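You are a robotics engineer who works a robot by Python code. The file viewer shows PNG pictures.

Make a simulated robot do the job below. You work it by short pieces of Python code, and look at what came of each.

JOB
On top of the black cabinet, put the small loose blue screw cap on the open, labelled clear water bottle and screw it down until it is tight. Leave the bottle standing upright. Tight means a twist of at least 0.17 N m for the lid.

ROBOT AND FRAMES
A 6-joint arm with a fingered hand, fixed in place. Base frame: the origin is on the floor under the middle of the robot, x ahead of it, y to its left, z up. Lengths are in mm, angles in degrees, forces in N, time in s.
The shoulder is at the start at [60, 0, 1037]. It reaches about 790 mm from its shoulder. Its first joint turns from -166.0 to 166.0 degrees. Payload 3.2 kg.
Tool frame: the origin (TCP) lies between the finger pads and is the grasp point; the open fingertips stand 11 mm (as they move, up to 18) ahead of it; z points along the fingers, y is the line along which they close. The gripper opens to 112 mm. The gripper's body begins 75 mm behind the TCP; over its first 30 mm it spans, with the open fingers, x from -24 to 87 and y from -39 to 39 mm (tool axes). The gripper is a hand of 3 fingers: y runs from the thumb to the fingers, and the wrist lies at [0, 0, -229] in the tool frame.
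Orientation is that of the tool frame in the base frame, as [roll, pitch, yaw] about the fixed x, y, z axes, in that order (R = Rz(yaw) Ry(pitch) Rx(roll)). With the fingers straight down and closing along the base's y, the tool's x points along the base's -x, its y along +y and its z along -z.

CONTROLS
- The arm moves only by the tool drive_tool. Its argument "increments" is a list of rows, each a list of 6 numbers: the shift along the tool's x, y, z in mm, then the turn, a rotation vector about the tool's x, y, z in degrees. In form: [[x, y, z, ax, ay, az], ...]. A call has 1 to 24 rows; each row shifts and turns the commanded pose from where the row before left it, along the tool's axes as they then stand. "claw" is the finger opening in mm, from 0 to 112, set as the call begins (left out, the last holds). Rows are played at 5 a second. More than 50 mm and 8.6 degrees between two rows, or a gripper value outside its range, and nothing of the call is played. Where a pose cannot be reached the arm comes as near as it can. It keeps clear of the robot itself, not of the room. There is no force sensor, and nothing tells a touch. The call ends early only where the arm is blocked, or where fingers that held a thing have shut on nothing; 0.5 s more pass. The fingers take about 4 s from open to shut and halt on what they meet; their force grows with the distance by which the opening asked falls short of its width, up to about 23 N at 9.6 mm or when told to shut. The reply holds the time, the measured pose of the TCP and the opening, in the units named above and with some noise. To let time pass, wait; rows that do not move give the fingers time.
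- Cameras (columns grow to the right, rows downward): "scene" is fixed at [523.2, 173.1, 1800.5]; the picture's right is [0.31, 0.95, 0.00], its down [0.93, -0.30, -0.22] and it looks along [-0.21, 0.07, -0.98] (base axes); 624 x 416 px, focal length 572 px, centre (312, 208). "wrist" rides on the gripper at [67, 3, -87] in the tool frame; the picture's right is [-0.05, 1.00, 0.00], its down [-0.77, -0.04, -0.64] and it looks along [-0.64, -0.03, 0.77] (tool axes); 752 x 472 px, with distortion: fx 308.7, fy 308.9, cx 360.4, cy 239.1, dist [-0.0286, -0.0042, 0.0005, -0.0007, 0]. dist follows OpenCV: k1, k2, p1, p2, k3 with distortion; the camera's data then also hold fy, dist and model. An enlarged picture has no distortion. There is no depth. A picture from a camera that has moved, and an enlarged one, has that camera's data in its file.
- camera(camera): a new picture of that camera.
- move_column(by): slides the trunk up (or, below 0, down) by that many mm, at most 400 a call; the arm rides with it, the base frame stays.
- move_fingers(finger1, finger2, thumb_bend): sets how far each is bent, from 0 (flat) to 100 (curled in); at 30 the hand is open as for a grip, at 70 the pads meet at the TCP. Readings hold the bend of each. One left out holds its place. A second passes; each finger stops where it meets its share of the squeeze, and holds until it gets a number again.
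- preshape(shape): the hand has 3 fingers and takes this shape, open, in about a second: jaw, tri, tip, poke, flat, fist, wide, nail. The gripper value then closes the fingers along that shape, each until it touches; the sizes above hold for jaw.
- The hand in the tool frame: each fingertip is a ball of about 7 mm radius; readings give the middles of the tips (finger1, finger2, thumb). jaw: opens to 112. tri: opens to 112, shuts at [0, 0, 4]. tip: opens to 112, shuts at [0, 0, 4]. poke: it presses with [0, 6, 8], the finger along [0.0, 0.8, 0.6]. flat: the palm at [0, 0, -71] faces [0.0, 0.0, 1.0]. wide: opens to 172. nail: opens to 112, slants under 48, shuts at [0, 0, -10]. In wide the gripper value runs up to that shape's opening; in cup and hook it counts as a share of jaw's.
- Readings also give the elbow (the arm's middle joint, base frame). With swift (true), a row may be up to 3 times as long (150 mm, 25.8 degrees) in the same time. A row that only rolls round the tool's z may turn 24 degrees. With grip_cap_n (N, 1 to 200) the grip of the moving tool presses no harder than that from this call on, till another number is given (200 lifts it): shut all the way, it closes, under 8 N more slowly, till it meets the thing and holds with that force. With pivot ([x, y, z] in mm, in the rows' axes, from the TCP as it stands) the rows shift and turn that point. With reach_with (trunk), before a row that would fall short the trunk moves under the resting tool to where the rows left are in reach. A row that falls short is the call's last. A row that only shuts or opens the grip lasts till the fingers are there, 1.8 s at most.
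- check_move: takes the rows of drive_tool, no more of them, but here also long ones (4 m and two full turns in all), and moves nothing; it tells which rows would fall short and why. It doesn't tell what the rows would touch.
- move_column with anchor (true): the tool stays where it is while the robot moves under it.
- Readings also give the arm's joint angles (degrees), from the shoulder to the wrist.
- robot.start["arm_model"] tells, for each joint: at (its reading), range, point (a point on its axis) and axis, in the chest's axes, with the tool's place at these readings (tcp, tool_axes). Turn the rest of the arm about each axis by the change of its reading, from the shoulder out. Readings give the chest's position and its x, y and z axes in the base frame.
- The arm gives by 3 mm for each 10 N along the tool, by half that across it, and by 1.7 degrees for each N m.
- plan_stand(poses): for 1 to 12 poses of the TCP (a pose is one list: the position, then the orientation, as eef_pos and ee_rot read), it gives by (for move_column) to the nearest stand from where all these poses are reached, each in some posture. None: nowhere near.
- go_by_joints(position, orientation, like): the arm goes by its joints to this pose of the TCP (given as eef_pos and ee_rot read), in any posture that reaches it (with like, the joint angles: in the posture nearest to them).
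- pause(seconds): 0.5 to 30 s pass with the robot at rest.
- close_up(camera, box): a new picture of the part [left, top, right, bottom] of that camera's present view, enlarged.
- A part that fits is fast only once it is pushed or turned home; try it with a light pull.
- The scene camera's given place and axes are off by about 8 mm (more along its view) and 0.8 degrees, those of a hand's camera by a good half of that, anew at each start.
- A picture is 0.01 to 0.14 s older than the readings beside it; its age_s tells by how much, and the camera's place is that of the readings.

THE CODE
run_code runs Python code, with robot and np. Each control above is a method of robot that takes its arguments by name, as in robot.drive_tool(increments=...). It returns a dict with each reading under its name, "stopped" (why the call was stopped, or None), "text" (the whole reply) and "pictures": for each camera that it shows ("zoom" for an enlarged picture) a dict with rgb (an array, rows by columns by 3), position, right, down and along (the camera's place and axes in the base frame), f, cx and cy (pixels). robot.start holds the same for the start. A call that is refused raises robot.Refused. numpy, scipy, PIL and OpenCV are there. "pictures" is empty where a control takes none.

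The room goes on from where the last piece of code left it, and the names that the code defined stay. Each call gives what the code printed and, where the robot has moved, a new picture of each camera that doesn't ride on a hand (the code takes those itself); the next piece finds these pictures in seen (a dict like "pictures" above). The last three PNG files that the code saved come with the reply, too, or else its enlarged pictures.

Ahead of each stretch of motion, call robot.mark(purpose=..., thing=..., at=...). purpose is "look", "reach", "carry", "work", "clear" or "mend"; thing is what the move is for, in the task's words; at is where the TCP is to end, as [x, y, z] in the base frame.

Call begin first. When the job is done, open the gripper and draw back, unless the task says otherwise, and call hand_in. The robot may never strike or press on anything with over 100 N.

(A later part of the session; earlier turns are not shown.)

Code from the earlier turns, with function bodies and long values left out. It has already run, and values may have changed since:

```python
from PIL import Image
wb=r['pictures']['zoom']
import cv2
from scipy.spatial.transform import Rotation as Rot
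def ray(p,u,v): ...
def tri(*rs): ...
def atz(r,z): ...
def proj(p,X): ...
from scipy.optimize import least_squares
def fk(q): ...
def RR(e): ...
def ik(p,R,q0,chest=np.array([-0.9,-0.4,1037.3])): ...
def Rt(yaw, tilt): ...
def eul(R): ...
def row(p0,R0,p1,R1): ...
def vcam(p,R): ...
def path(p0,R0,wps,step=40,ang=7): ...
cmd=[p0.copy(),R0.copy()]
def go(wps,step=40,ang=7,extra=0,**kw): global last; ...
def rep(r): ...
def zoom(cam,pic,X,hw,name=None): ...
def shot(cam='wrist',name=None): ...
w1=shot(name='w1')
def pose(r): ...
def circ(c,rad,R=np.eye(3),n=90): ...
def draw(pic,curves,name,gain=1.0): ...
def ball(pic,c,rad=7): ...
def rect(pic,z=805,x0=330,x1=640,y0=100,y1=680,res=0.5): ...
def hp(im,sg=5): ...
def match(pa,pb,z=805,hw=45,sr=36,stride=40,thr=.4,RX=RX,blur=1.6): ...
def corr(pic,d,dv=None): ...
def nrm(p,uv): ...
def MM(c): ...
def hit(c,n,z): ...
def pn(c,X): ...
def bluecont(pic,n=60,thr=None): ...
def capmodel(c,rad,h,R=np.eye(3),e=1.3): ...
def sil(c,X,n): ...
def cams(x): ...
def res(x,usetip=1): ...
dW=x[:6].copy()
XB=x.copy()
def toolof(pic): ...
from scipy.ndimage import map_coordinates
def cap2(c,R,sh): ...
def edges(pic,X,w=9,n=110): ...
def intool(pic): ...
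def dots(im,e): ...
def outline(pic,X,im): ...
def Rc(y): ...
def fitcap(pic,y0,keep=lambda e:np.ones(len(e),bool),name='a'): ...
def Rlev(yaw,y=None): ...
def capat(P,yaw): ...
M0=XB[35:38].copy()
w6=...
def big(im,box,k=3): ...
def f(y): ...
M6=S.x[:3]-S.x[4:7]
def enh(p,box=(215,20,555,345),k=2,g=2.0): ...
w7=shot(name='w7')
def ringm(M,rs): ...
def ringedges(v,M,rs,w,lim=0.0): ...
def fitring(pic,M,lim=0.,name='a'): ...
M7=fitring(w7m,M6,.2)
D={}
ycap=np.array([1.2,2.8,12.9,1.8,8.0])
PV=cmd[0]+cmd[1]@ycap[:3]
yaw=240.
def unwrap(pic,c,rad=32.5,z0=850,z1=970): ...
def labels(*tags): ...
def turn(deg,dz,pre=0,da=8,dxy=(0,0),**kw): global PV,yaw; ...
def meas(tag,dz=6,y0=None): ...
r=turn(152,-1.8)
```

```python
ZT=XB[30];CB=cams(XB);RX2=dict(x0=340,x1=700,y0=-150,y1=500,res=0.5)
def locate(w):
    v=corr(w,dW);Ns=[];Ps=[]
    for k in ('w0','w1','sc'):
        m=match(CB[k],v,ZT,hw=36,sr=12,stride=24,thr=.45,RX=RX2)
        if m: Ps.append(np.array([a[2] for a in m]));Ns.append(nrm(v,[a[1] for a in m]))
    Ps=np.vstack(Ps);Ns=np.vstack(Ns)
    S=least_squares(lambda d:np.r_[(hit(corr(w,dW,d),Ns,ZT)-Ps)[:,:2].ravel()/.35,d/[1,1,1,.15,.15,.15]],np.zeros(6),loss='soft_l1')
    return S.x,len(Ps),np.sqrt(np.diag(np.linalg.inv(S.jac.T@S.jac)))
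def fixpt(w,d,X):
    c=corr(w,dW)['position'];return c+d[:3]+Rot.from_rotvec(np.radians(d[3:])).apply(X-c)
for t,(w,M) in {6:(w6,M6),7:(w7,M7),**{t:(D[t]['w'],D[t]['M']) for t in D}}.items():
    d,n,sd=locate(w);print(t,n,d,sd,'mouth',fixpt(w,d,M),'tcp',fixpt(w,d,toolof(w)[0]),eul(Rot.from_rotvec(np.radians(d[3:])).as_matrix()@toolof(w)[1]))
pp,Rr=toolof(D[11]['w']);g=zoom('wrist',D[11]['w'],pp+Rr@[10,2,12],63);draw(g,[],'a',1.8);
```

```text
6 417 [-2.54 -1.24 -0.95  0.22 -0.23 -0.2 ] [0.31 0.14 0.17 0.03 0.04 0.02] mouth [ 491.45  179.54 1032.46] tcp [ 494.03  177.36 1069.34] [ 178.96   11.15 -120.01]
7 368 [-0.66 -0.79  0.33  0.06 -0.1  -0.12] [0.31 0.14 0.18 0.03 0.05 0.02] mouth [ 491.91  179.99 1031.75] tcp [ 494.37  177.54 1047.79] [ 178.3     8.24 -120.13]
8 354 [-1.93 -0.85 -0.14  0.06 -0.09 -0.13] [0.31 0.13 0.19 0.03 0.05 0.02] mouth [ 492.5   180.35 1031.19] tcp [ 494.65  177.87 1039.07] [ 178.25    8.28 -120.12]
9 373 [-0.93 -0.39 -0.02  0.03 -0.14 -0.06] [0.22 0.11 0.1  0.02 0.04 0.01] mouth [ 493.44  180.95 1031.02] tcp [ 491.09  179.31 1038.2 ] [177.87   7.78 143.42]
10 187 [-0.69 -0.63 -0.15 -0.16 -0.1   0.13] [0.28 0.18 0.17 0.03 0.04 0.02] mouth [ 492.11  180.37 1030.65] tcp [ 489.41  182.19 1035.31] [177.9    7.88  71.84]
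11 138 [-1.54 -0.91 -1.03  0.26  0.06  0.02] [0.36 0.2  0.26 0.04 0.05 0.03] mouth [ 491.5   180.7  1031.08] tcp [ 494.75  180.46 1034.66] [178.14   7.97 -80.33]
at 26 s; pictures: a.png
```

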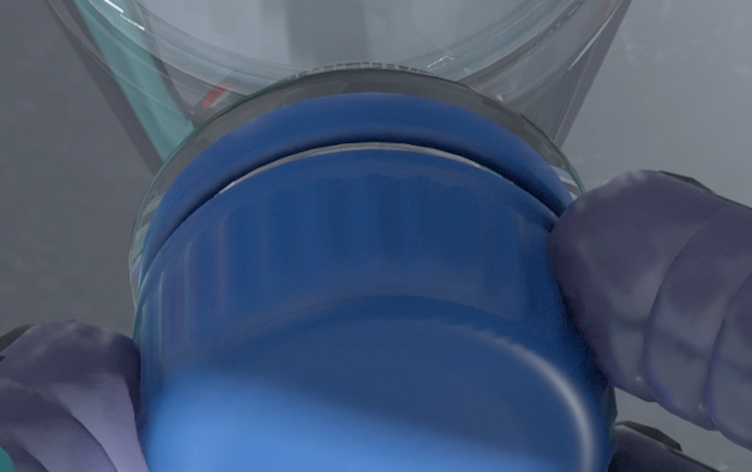

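```python
ycap_old=ycap.copy();PV11=PV.copy()
ycap=np.array([0,2.0,12.5,0,0.]);yaw=246.
PV=np.array([PV[0],PV[1],1023.7-1.3])   # cap bottom now, in commanded coordinates
T2=capat(PV,yaw)
robot.mark(purpose='reach',thing='blue screw cap',at=[float(v) for v in T2[0]])
r=go([(cmd[0]+[0,0,5.5],cmd[1])],step=3)
pa,Ra=cmd[0].copy(),cmd[1].copy()
Rb=Ra@Rot.from_euler('z',-326,degrees=True).as_matrix()
rows=[[0.]*6]+[[0,0,0,0,0,-326/14]]*14+path(pa,Rb,[T2],ang=8.5)[0]
print(rows[-1],len(rows));ck=robot.check_move(increments=rows)['text'];print(ck)
if ck.startswith('every'):
    r=robot.drive_tool(increments=rows,claw=50);cmd[0],cmd[1]=T2[0].copy(),T2[1].copy();rep(r)
    d=meas(12,7.5,y0=[0,2,12.5,0,-1]);dd,n,sd=locate(d['w']);print(n,fixpt(d['w'],dd,d['M']),fixpt(d['w'],dd,toolof(d['w'])[0]));labels(11,12)
```

```text
t: 26.6
eef_pos: [495.6, 181.1, 1035.0]
ee_rot: [178.1, 8.0, -80.4]
width: 25.4
shape: jaw
bend: [60.0, 61.0, 62.0]
fingertips: [[10.2, 19.8, 4.7], [-10.5, 18.2, 3.8], [-0.4, -16.7, 2.4]]
joint angles: [-18.6, 39.1, 0.0, 67.8, -17.3, 88.0, 160.5]
elbow: [261.5, 68.2, 1305.4]
joints allow a turn about the tool's z of: [10.0, -330.0]
trunk travel left (down, up): [-580.0, 10.0]
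chest position: [-0.2, -1.6, 1096.5]
chest axes: [[1.0, 0.0, 0.0], [0.0, 1.0, -0.0001], [0.0, 0.0001, 1.0]]
stopped None cmd [ 494.86  180.13 1033.56] [178.19   8.   -80.13] err [0.74 0.97 1.44] [-0.01  0.09 -0.26]
[1.162248229115488, 1.1331353838130485, -1.3483710576152668, 5.9658108583650495, 5.625753354192984, 4.625092207371584e-14] 16
every row is in reach
fingertips at the last pose, as now bent (base frame): [[472.0, 179.0, 1032.0], [481.0, 197.0, 1032.0], [510.0, 173.0, 1033.0]]
t: 31.1
eef_pos: [493.6, 180.4, 1036.0]
ee_rot: [-179.7, 0.1, -113.7]
width: 49.4
shape: jaw
bend: [52.0, 52.0, 52.0]
fingertips: [[9.8, 32.5, 3.8], [-9.6, 30.9, 3.8], [0.6, -32.0, 2.9]]
joint angles: [-22.5, 38.0, 0.0, 69.1, -25.2, 86.3, -158.9]
elbow: [253.4, 81.3, 1310.2]
joints allow a turn about the tool's z of: [330.0, -10.0]
trunk travel left (down, up): [-580.0, 10.0]
chest position: [-0.1, -1.7, 1096.6]
chest axes: [[1.0, 0.0001, -0.0001], [-0.0001, 1.0, 0.0001], [0.0001, -0.0001, 1.0]]
stopped None cmd [ 493.42  179.36 1034.9 ] [-180.    0. -114.] err [0.18 1.04 1.1 ] [-0.03 -0.31  0.3 ]
cap bottom in tool [ 0.07  1.55 14.24  0.42 -0.19] sd [0.13 0.06 0.14 0.69 0.54] rms 1.6704912881049663
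mouth [ 493.6   180.79 1029.75] [0.07 0.13 0.33] 1.0789035346879032
cap - mouth [-0.2  -0.33 -7.07] axis [-0.01  0.    1.  ] tool err by camera [1.36 0.57 2.03]
274 [ 492.4   181.15 1030.03] [ 493.57  180.27 1037.21]
at 31 s; pictures: scene, b.png, w.png, l.png
```

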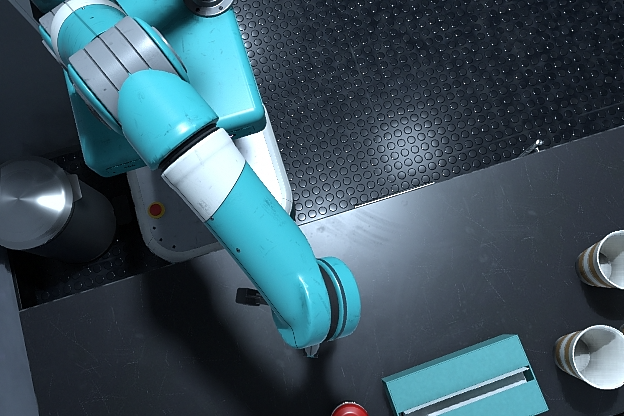

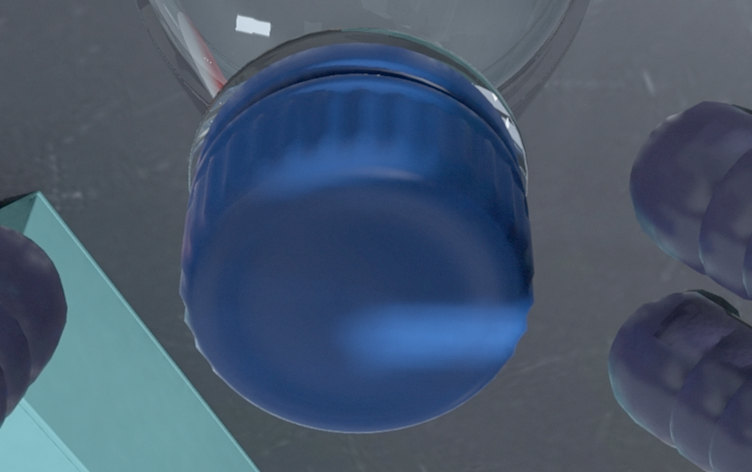

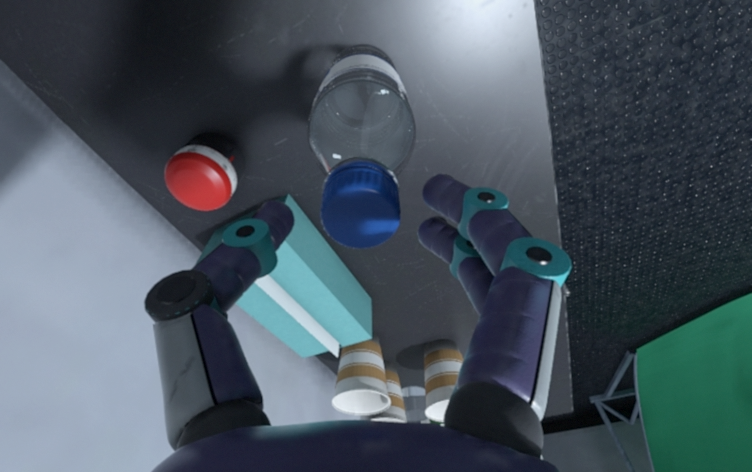

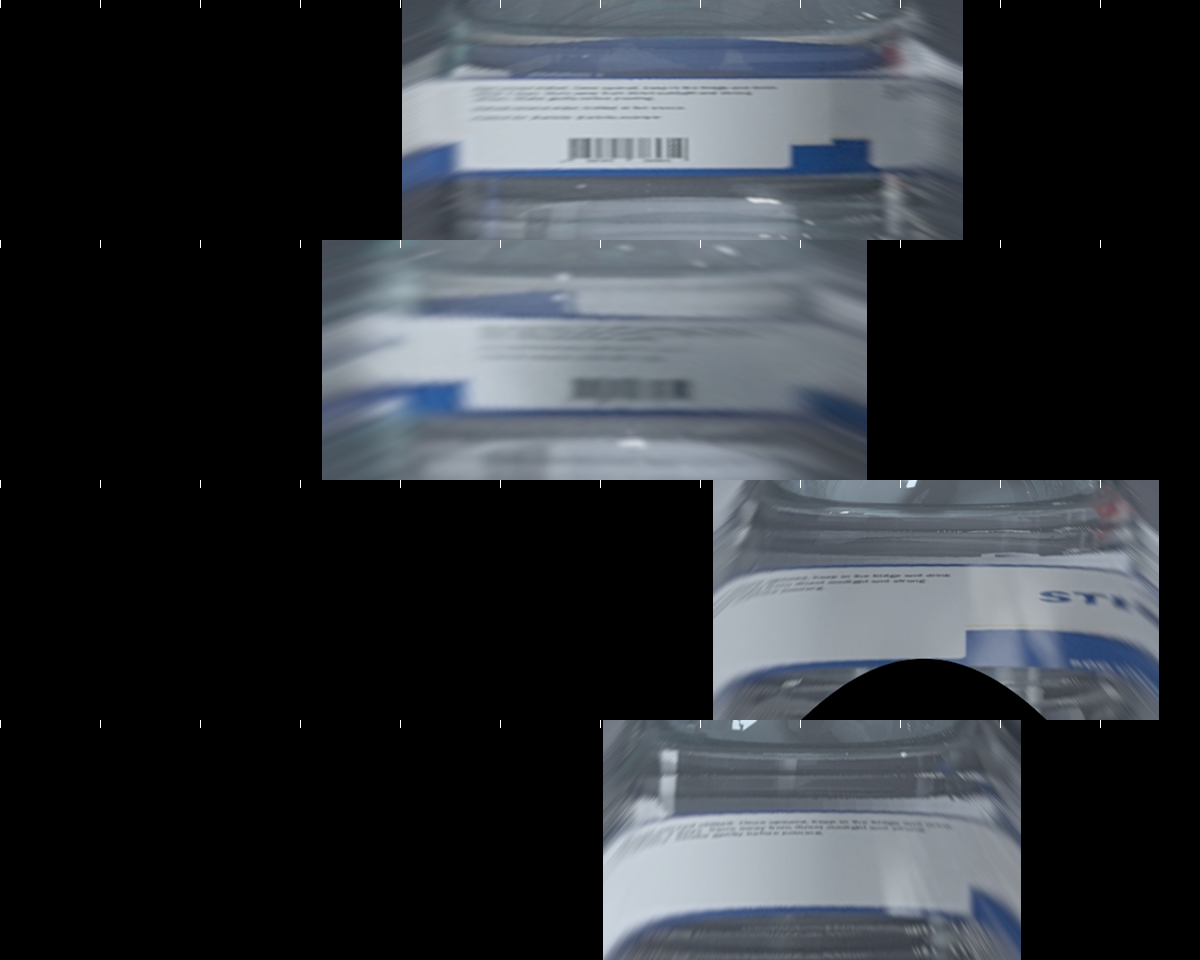

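```python
r=go([(cmd[0]+[0,0,-1.5],cmd[1])],claw=0,extra=5)
d=meas(13,7.5,y0=[0,1.6,12.7,0,-1]);dd,n,sd=locate(d['w']);print(n,fixpt(d['w'],dd,d['M']),fixpt(d['w'],dd,toolof(d['w'])[0]))
```

```text
t: 32.7
eef_pos: [493.8, 179.1, 1033.4]
ee_rot: [-179.6, 0.3, -113.8]
width: 24.6
shape: jaw
bend: [61.0, 62.0, 62.0]
fingertips: [[10.5, 20.7, 3.5], [-9.7, 18.6, 3.5], [0.6, -17.9, 3.8]]
joint angles: [-22.5, 38.1, 0.0, 69.3, -25.0, 85.9, -158.7]
elbow: [253.4, 81.3, 1310.2]
joints allow a turn about the tool's z of: [330.0, -10.0]
trunk travel left (down, up): [-580.0, 10.0]
chest position: [-0.1, -1.6, 1096.6]
chest axes: [[1.0, 0.0, -0.0001], [0.0, 1.0, -0.0001], [0.0001, 0.0001, 1.0]]
stopped None cmd [ 493.42  179.36 1033.4 ] [-180.    0. -114.] err [ 0.38 -0.26  0.  ] [ 0.11 -0.49  0.2 ]
cap bottom in tool [ 0.14  1.95 12.    0.69 -0.51] sd [0.13 0.05 0.15 0.61 0.53] rms 1.5807800976567734
mouth [ 491.81  180.62 1029.8 ] [0.08 0.15 0.37] 1.4936621355239912
cap - mouth [-0.22 -0.37 -6.96] axis [-0.02 -0.    1.  ] tool err by camera [-0.03  0.24  1.44]
248 [ 491.98  180.97 1030.01] [ 493.55  179.93 1035.06]
at 33 s; pictures: scene, a.png, b.png, w.png
```

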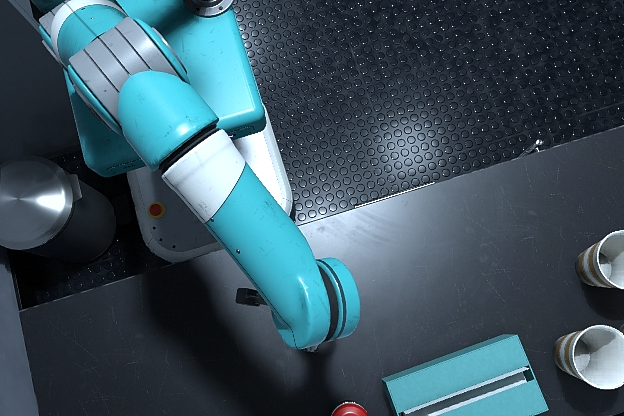

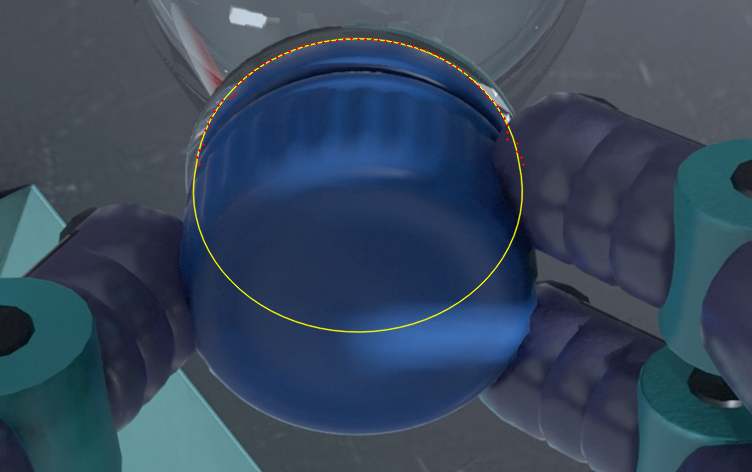

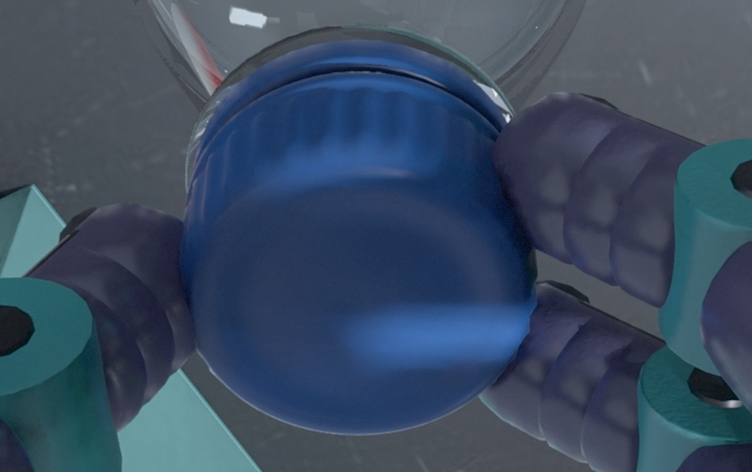

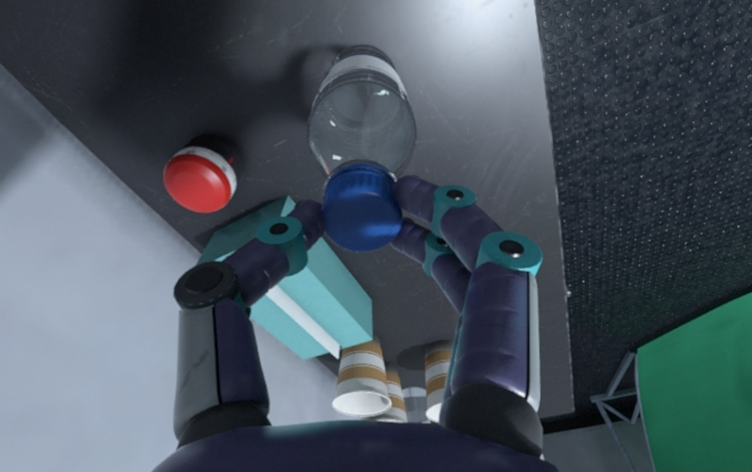

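```python
ycap=np.array([0.1,2.0,12.0,0,0.]);PV=cmd[0]+cmd[1]@ycap[:3];PV13=PV.copy()
r=turn(56,-0.7,pre=-9)
def meas2(tag,dz=7.5,y0=None):
    d=meas(tag,dz,y0);dd,n,sd=locate(d['w']);d['dd']=dd;tp=fixpt(d['w'],dd,toolof(d['w'])[0]);d['cmd']=(cmd[0].copy(),cmd[1].copy())
    Rr=Rot.from_rotvec(np.radians(dd[3:])).as_matrix()@toolof(d['w'])[1]
    print(n,'mouth',fixpt(d['w'],dd,d['M']),'cap',tp+Rr@d['y'][:3],'tcp-cmd',tp-cmd[0],'rot err',np.degrees(Rot.from_matrix(Rr@cmd[1].T).as_rotvec()))
def labels(*tags): Image.fromarray(np.vstack([unwrap(wb,M0)[40:200]]+[unwrap(D[t]['b'],D[t]['M'])[40:200] for t in tags])).save('l.png')
meas2(14,y0=[0,2,9.5,0,0]);labels(8,11,13,14)
```

```text
t: 35.7
eef_pos: [492.5, 177.9, 1031.0]
ee_rot: [179.7, 0.4, -169.7]
width: 25.6
shape: jaw
bend: [61.0, 63.0, 62.0]
fingertips: [[10.5, 20.7, 3.5], [-10.4, 18.6, 2.0], [-0.2, -17.3, 1.6]]
joint angles: [-22.3, 37.9, 0.0, 70.5, -24.3, 84.5, -102.4]
elbow: [252.9, 79.8, 1308.2]
joints allow a turn about the tool's z of: [270.0, -70.0]
trunk travel left (down, up): [-580.0, 10.0]
chest position: [-2.2, -0.4, 1097.3]
chest axes: [[1.0, 0.0001, 0.0012], [-0.0001, 1.0, 0.0003], [-0.0012, -0.0003, 1.0]]
stopped None cmd [ 492.    178.13 1023.7 ] [-180.    0. -170.] err [ 0.5  -0.23  7.3 ] [ 0.37 -0.34  0.3 ]
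cap bottom in tool [ 1.36  1.86  8.92  2.87 -0.23] sd [0.15 0.05 0.16 0.55 0.63] rms 1.7622038836796334
mouth [ 490.78  181.3  1030.8 ] [0.17 0.03 0.36] 1.2474392771929388
cap - mouth [-0.51 -0.2  -7.31] axis [-0.02  0.04  1.  ] tool err by camera [-0.1   1.35  8.72]
941 mouth [ 490.73  180.96 1030.62] cap [ 490.23  180.78 1023.31] tcp-cmd [-0.15  1.01  8.53] rot err [ 0.35 -0.31  0.3 ]
at 36 s; pictures: scene, b.png, w.png, l.png
```

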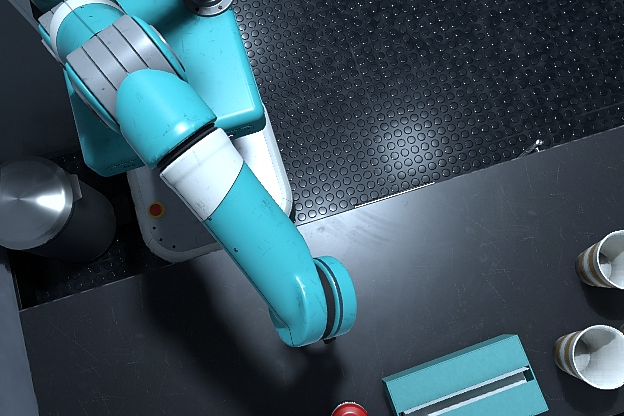

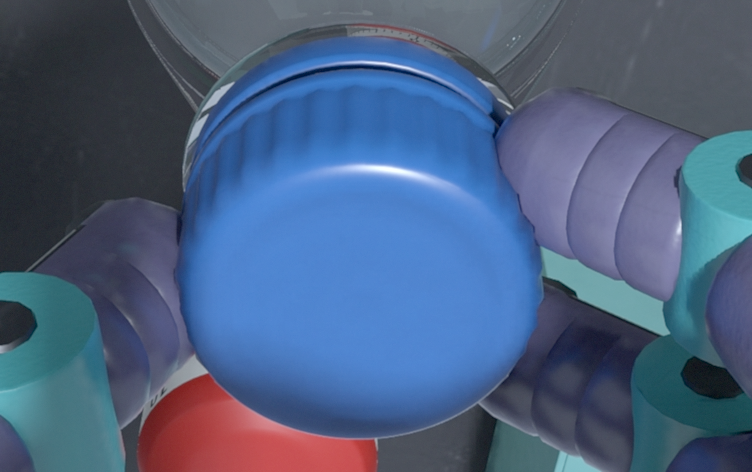

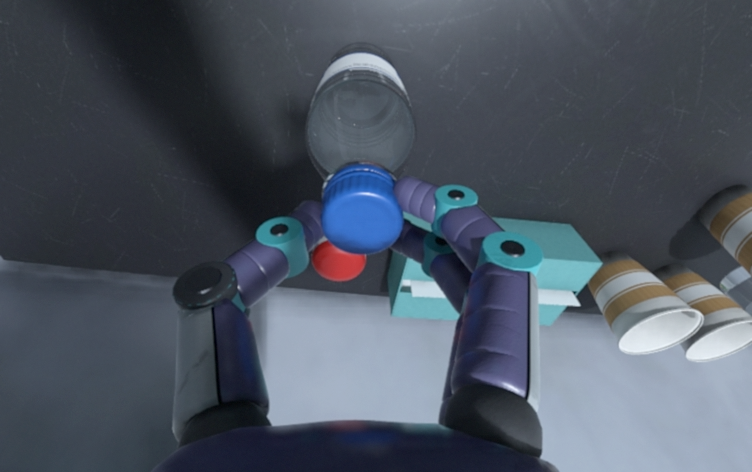

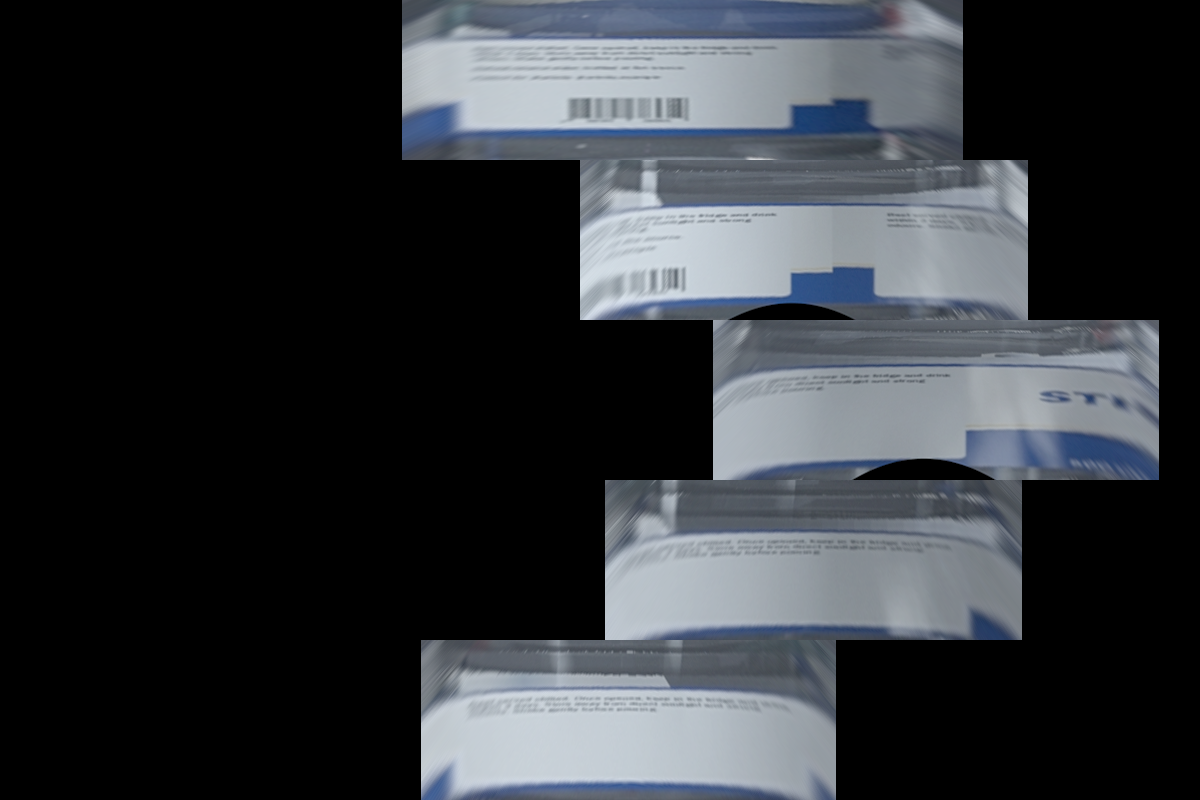

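```python
def fixcam(pic,d): return corr(pic,dW,d)
def unw(v,c,rad,a0,a1,z0,z1,da=.1,dz=.05):
    a=np.radians(np.arange(a0,a1,da));zz=np.arange(z1,z0,-dz);Aa,Z=np.meshgrid(a,zz)
    P=np.c_[c[0]+rad*np.cos(Aa).ravel(),c[1]+rad*np.sin(Aa).ravel(),c[2]+Z.ravel()];uv=proj(v,P).astype(np.float32)
    return cv2.remap(v['rgb'],uv[:,0].reshape(Z.shape),uv[:,1].reshape(Z.shape),cv2.INTER_CUBIC)
def ribs(t):
    d=D[t];pp,Rr=toolof(d['w']);cb=pp+Rr@d['y'][:3];yw=eul(Rr)[2]
    g=unw(corr(d['m'],dW),cb,15.7,yw-60,yw+60,-6,12,dz=.1).astype(np.float32).sum(2);g=np.log(g+10)
    g=cv2.GaussianBlur(g,(0,0),2)-cv2.GaussianBlur(g,(0,0),30);a=np.clip(128+g/g[30:100].std()*40,0,255).astype(np.uint8)[:,:1199]
    b=unw(corr(d['b'],dW),cb,32.5,yw-60,yw+60,-112,-88,dz=.3).astype(np.float32).sum(2);b=np.clip(170+(b/cv2.GaussianBlur(b,(0,0),25)-1)*600,0,255).astype(np.uint8)[:,:1199]
    im=np.vstack([a,b]);im[:6,::100]=255;return im
Image.fromarray(np.vstack([ribs(t) for t in (9,10,11,13,14)])).save('a.png')
for t in (12,13):
    dd=locate(D[t]['w'])[0];D[t]['dd']=dd;print(t,eul(Rot.from_rotvec(np.radians(dd[3:])).as_matrix()@toolof(D[t]['w'])[1]))
Image.fromarray(np.hstack([draw(corr(D[t]['b'],dW),[circ(np.r_[D[t]['M'][:2],z_],32.5,n=50) for z_ in (828,931)],None,1.7)[:,130:620] for t in (12,13,14)])).save('b.png')
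```

```text
12 [-179.65    0.18 -113.64]
13 [-179.76    0.2  -113.8 ]
at 36 s; pictures: a.png, b.png
```

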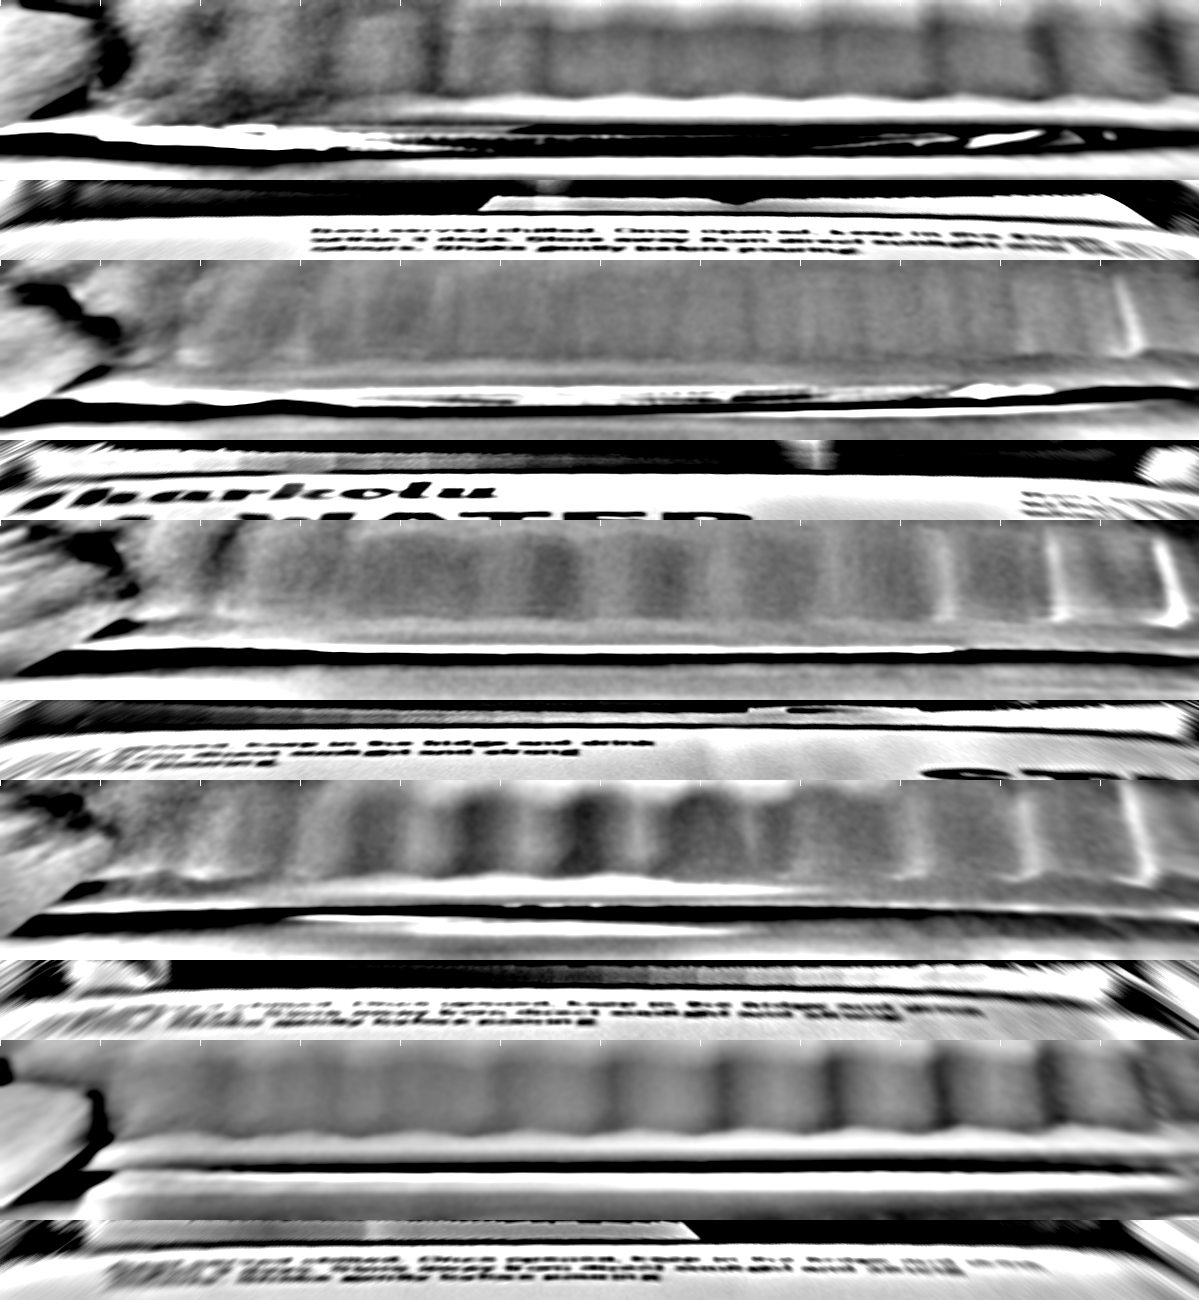

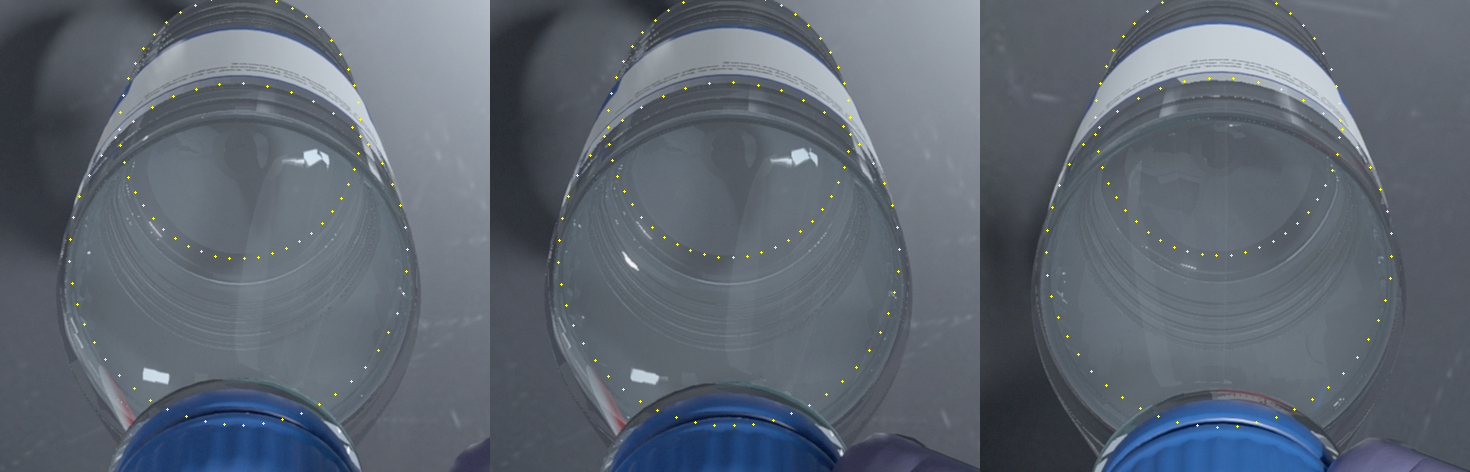

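```python
def labeledge(v,c,z,sign,yw,rad=32.5):
    im=cv2.GaussianBlur(v['rgb'][...,0].astype(np.float32),(0,0),.8);out=[]
    for a in np.radians(np.arange(yw-48,yw+48.1,1.5)):
        u=np.array([np.cos(a),np.sin(a),0]);rr=rad+np.arange(-2.2,2.2,.04);uv=proj(v,np.r_[c[:2],z]+np.outer(rr,u))
        if uv[:,1].min()<1:continue
        g=sign*np.gradient(map_coordinates(im,[uv[:,1],uv[:,0]],order=3));out.append(uv[g.argmax()])
    return np.array(out)
def lean(t):
    d=D[t];v=fixcam(d['b'],d['dd']);pp,Rr=toolof(d['w']);cb=fixpt(d['w'],d['dd'],pp+Rr@(d['y'][:3]+6*Rc(d['y'])[:,2]));yw=eul(Rr)[2];o=[]
    for z,sg in ((886,-1),(930,1)):
        e=labeledge(v,cb,z,sg,yw);P=hit(v,nrm(v,e),z)[:,:2]
        S=least_squares(lambda c:(np.linalg.norm(P-c,axis=1)-32.5)/.08,cb[:2],loss='cauchy');o.append(S.x)
    Q=RR([180,0,yw])[:2,:2];M=fixpt(d['w'],d['dd'],d['M'])
    print(t,'cap mid',cb,'ring',M,'label low',o[0],'label top',o[1],'| low-cap in tool',Q.T@(o[0]-cb[:2]),'top-cap',Q.T@(o[1]-cb[:2]))
for t in (12,13,14):lean(t)
```

```text
12 cap mid [ 492.13  180.83 1028.96] ring [ 492.4   181.15 1030.03] label low [492.04 180.38] label top [492.1  180.38] | low-cap in tool [ 0.45 -0.09] top-cap [ 0.43 -0.15]
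13 cap mid [ 491.65  180.58 1029.05] ring [ 491.98  180.97 1030.01] label low [491.82 180.13] label top [491.81 180.14] | low-cap in tool [ 0.34 -0.34] top-cap [ 0.34 -0.32]
14 cap mid [ 490.12  181.04 1029.3 ] ring [ 490.73  180.96 1030.62] label low [489.84 181.05] label top [489.93 181.  ] | low-cap in tool [0.27 0.06] top-cap [0.19 0.  ]
at 36 s; pictures: none, as the robot has not moved
```

```python
ycap=np.array([1.0,1.9,12.0,0,0.]);PV=cmd[0]+cmd[1]@ycap[:3]
r=turn(24,-0.3,pre=-5.7,da=4)
meas2(15,y0=[1.4,1.9,7,1,0]);lean(15)
Image.fromarray(np.vstack([ribs(t) for t in (13,14,15)])).save('l.png')
```

```text
t: 38.0
eef_pos: [490.7, 178.6, 1028.9]
ee_rot: [179.5, 0.2, 166.5]
width: 27.1
shape: jaw
bend: [61.0, 63.0, 61.0]
fingertips: [[10.5, 20.7, 3.5], [-9.3, 16.7, 2.9], [0.5, -16.8, 1.8]]
joint angles: [-22.4, 38.0, 0.0, 70.8, -24.1, 84.1, -78.4]
elbow: [252.3, 81.0, 1310.2]
joints allow a turn about the tool's z of: [250.0, -90.0]
trunk travel left (down, up): [-580.0, 10.0]
chest position: [-1.7, 0.2, 1097.1]
chest axes: [[1.0, 0.0004, 0.0018], [-0.0004, 1.0, 0.0003], [-0.0018, -0.0003, 1.0]]
stopped None cmd [ 491.2   177.74 1017.7 ] [180.   0. 166.] err [-0.5   0.86 11.2 ] [ 0.44 -0.31  0.5 ]
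cap bottom in tool [ 1.72  2.3   6.76  0.4  -0.37] sd [0.16 0.06 0.16 0.74 0.66] rms 2.0875608856312686
mouth [ 489.84  182.56 1031.53] [0.17 0.06 0.38] 1.3955857055278205
cap - mouth [ 0.14 -0.07 -8.48] axis [-0.01  0.    1.  ] tool err by camera [-0.09  2.07 12.1 ]
767 mouth [ 489.77  182.62 1031.51] cap [ 489.93  182.55 1023.04] tcp-cmd [-0.15  2.13 12.08] rot err [ 0.34 -0.22  0.52]
15 cap mid [ 489.88  182.56 1029.04] ring [ 489.77  182.62 1031.51] label low [489.33 182.8 ] label top [489.42 182.75] | low-cap in tool [0.6  0.11] top-cap [0.49 0.07]
at 38 s; pictures: scene, b.png, w.png, l.png
```

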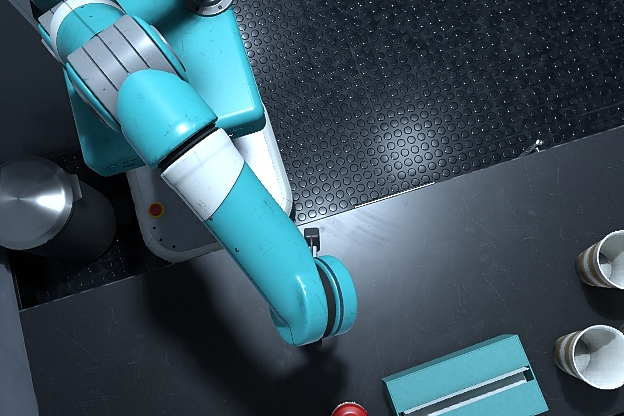

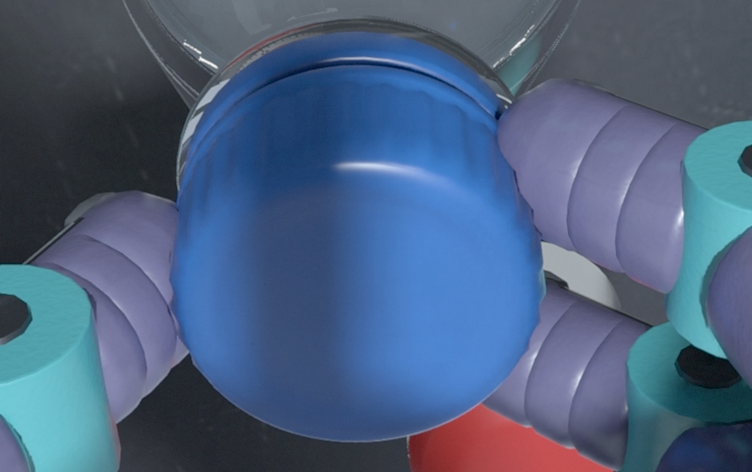

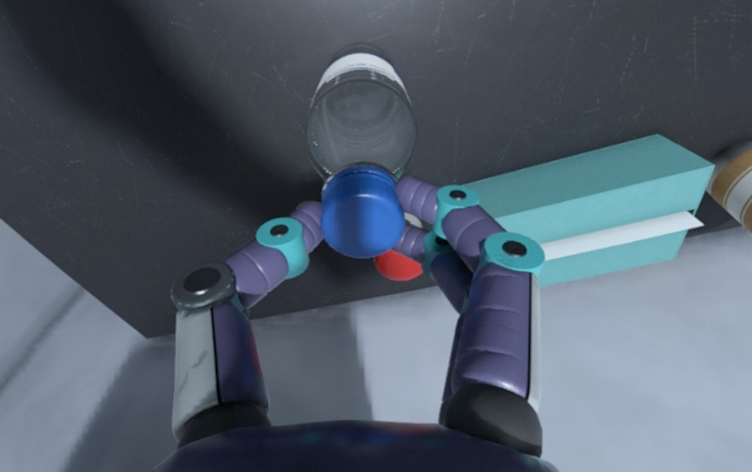

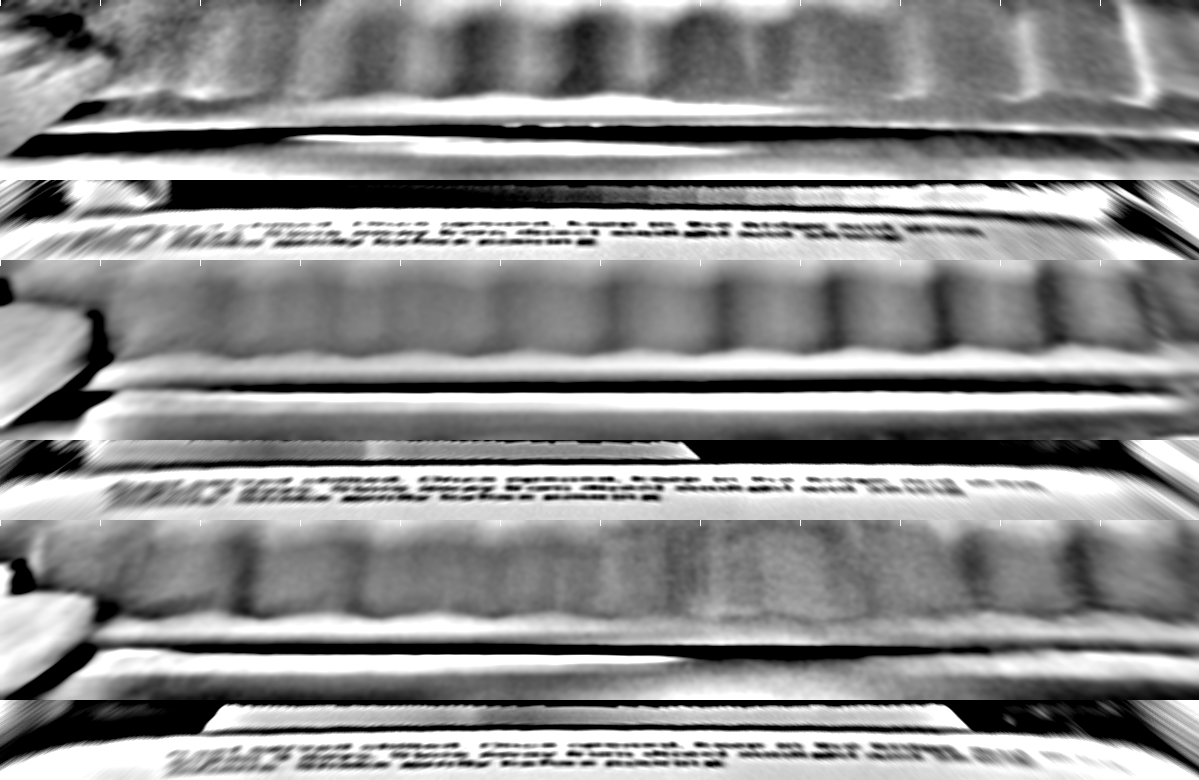

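```python
robot.mark(purpose='clear',thing='blue screw cap',at=[430,160,1130])
r=go([(cmd[0]+[0,0,12.5],cmd[1])],step=3.2)
meas2(16,y0=[1.2,2,9,1,0]);lean(16)
Image.fromarray(np.vstack([ribs(t) for t in (14,15,16)])).save('l.png')
```

```text
t: 39.2
eef_pos: [493.6, 179.9, 1030.4]
ee_rot: [179.9, -0.1, 166.2]
width: 26.3
shape: jaw
bend: [60.0, 63.0, 61.0]
fingertips: [[10.3, 21.1, 4.5], [-9.3, 16.7, 2.9], [0.5, -16.8, 1.8]]
joint angles: [-22.4, 38.3, 0.0, 69.5, -24.9, 85.8, -78.7]
elbow: [254.3, 82.6, 1306.6]
joints allow a turn about the tool's z of: [250.0, -90.0]
trunk travel left (down, up): [-580.0, 10.0]
chest position: [-0.2, -0.6, 1096.3]
chest axes: [[1.0, -0.0002, 0.0003], [0.0002, 1.0, -0.0001], [-0.0003, 0.0001, 1.0]]
stopped None cmd [ 491.2   177.74 1030.2 ] [180.   0. 166.] err [2.4  2.16 0.2 ] [0.12 0.07 0.2 ]
cap bottom in tool [1.99 1.97 8.96 3.3  0.37] sd [0.16 0.07 0.18 0.69 0.66] rms 2.190108649665385
mouth [ 492.98  181.94 1031.82] [0.14 0.05 0.33] 1.289804402810473
cap - mouth [-0.2  -0.29 -8.19] axis [0.02 0.05 1.  ] tool err by camera [3.08 1.52 2.39]
749 mouth [ 491.8   182.44 1031.75] cap [ 491.6   182.16 1023.57] tcp-cmd [1.89 2.02 2.33] rot err [0.07 0.15 0.2 ]
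16 cap mid [ 491.74  182.48 1029.56] ring [ 491.8   182.44 1031.75] label low [490.83 182.91] label top [491.11 182.74] | low-cap in tool [0.99 0.2 ] top-cap [0.68 0.11]
at 39 s; pictures: scene, b.png, w.png, l.png
```

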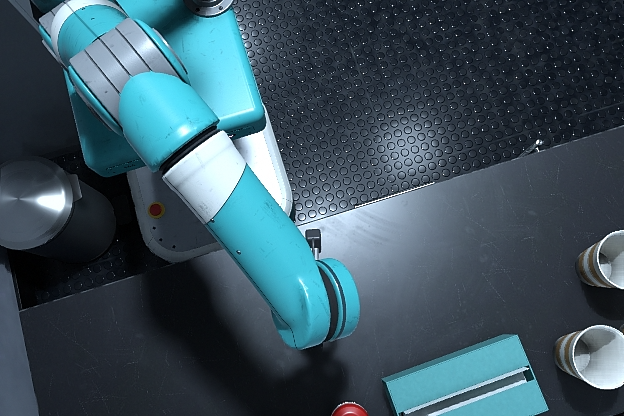

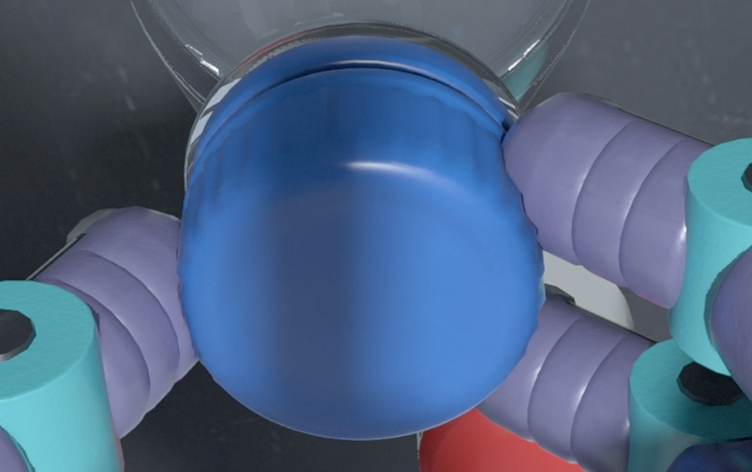

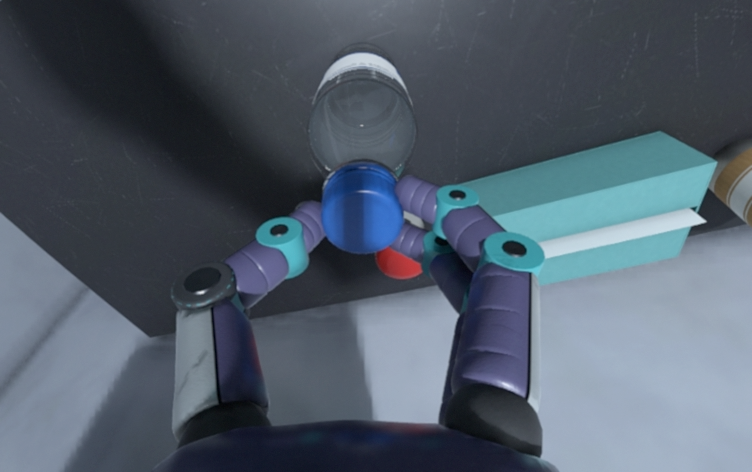

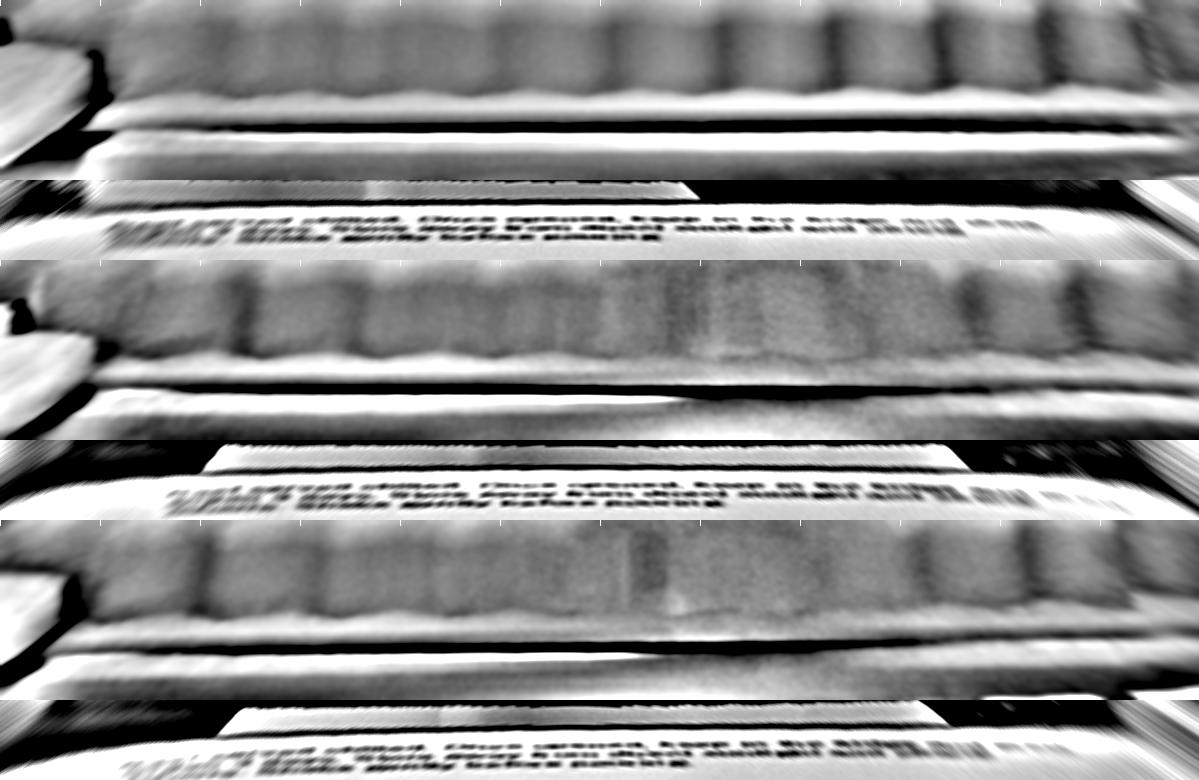

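```python
robot.mark(purpose='reach',thing='blue screw cap',at=[490.5,180.7,1040.])
r=go([(cmd[0].copy(),cmd[1]),(cmd[0].copy(),cmd[1]),(cmd[0].copy(),cmd[1]),(np.array([490.2,179.3,1037.8]),cmd[1])],step=4,claw=40)
meas2(17,y0=[0.1,2,16.7,0,0]);lean(17)
Image.fromarray(np.vstack([ribs(t) for t in (15,16,17)])).save('l.png')
```

```text
t: 41.3
eef_pos: [490.6, 178.5, 1039.5]
ee_rot: [-180.0, 0.0, 166.2]
width: 40.0
shape: jaw
bend: [56.0, 56.0, 56.0]
fingertips: [[9.9, 27.8, 4.1], [-10.0, 25.8, 4.0], [-0.1, -26.6, 3.1]]
joint angles: [-22.5, 37.4, 0.0, 69.4, -25.5, 87.2, -79.1]
elbow: [249.9, 79.5, 1311.3]
joints allow a turn about the tool's z of: [250.0, -90.0]
trunk travel left (down, up): [-580.0, 10.0]
chest position: [-0.0, -0.6, 1096.4]
chest axes: [[1.0, 0.0, 0.0001], [0.0, 1.0, -0.0001], [-0.0001, 0.0001, 1.0]]
stopped None cmd [ 490.2  179.3 1037.8] [180.   0. 166.] err [ 0.4 -0.8  1.7] [-0.   0.   0.2]
cap bottom in tool [ 1.83  3.54 15.94 -0.98  0.11] sd [0.17 0.07 0.19 0.79 0.65] rms 2.5612773354788745
mouth [ 491.    182.39 1030.63] [0.14 0.04 0.33] 0.7250839835445442
cap - mouth [-1.19  0.25 -6.74] axis [ 0.   -0.02  1.  ] tool err by camera [ 0.59 -0.52  2.04]
672 mouth [ 490.92  182.85 1031.12] cap [ 489.74  183.11 1024.39] tcp-cmd [ 0.5  -0.07  2.52] rot err [0.  0.1 0.2]
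17 cap mid [ 489.74  183.01 1030.39] ring [ 490.92  182.85 1031.12] label low [490.47 183.09] label top [491.81 182.63] | low-cap in tool [-0.68  0.26] top-cap [-2.1   0.13]
at 41 s; pictures: scene, b.png, w.png, l.png
```

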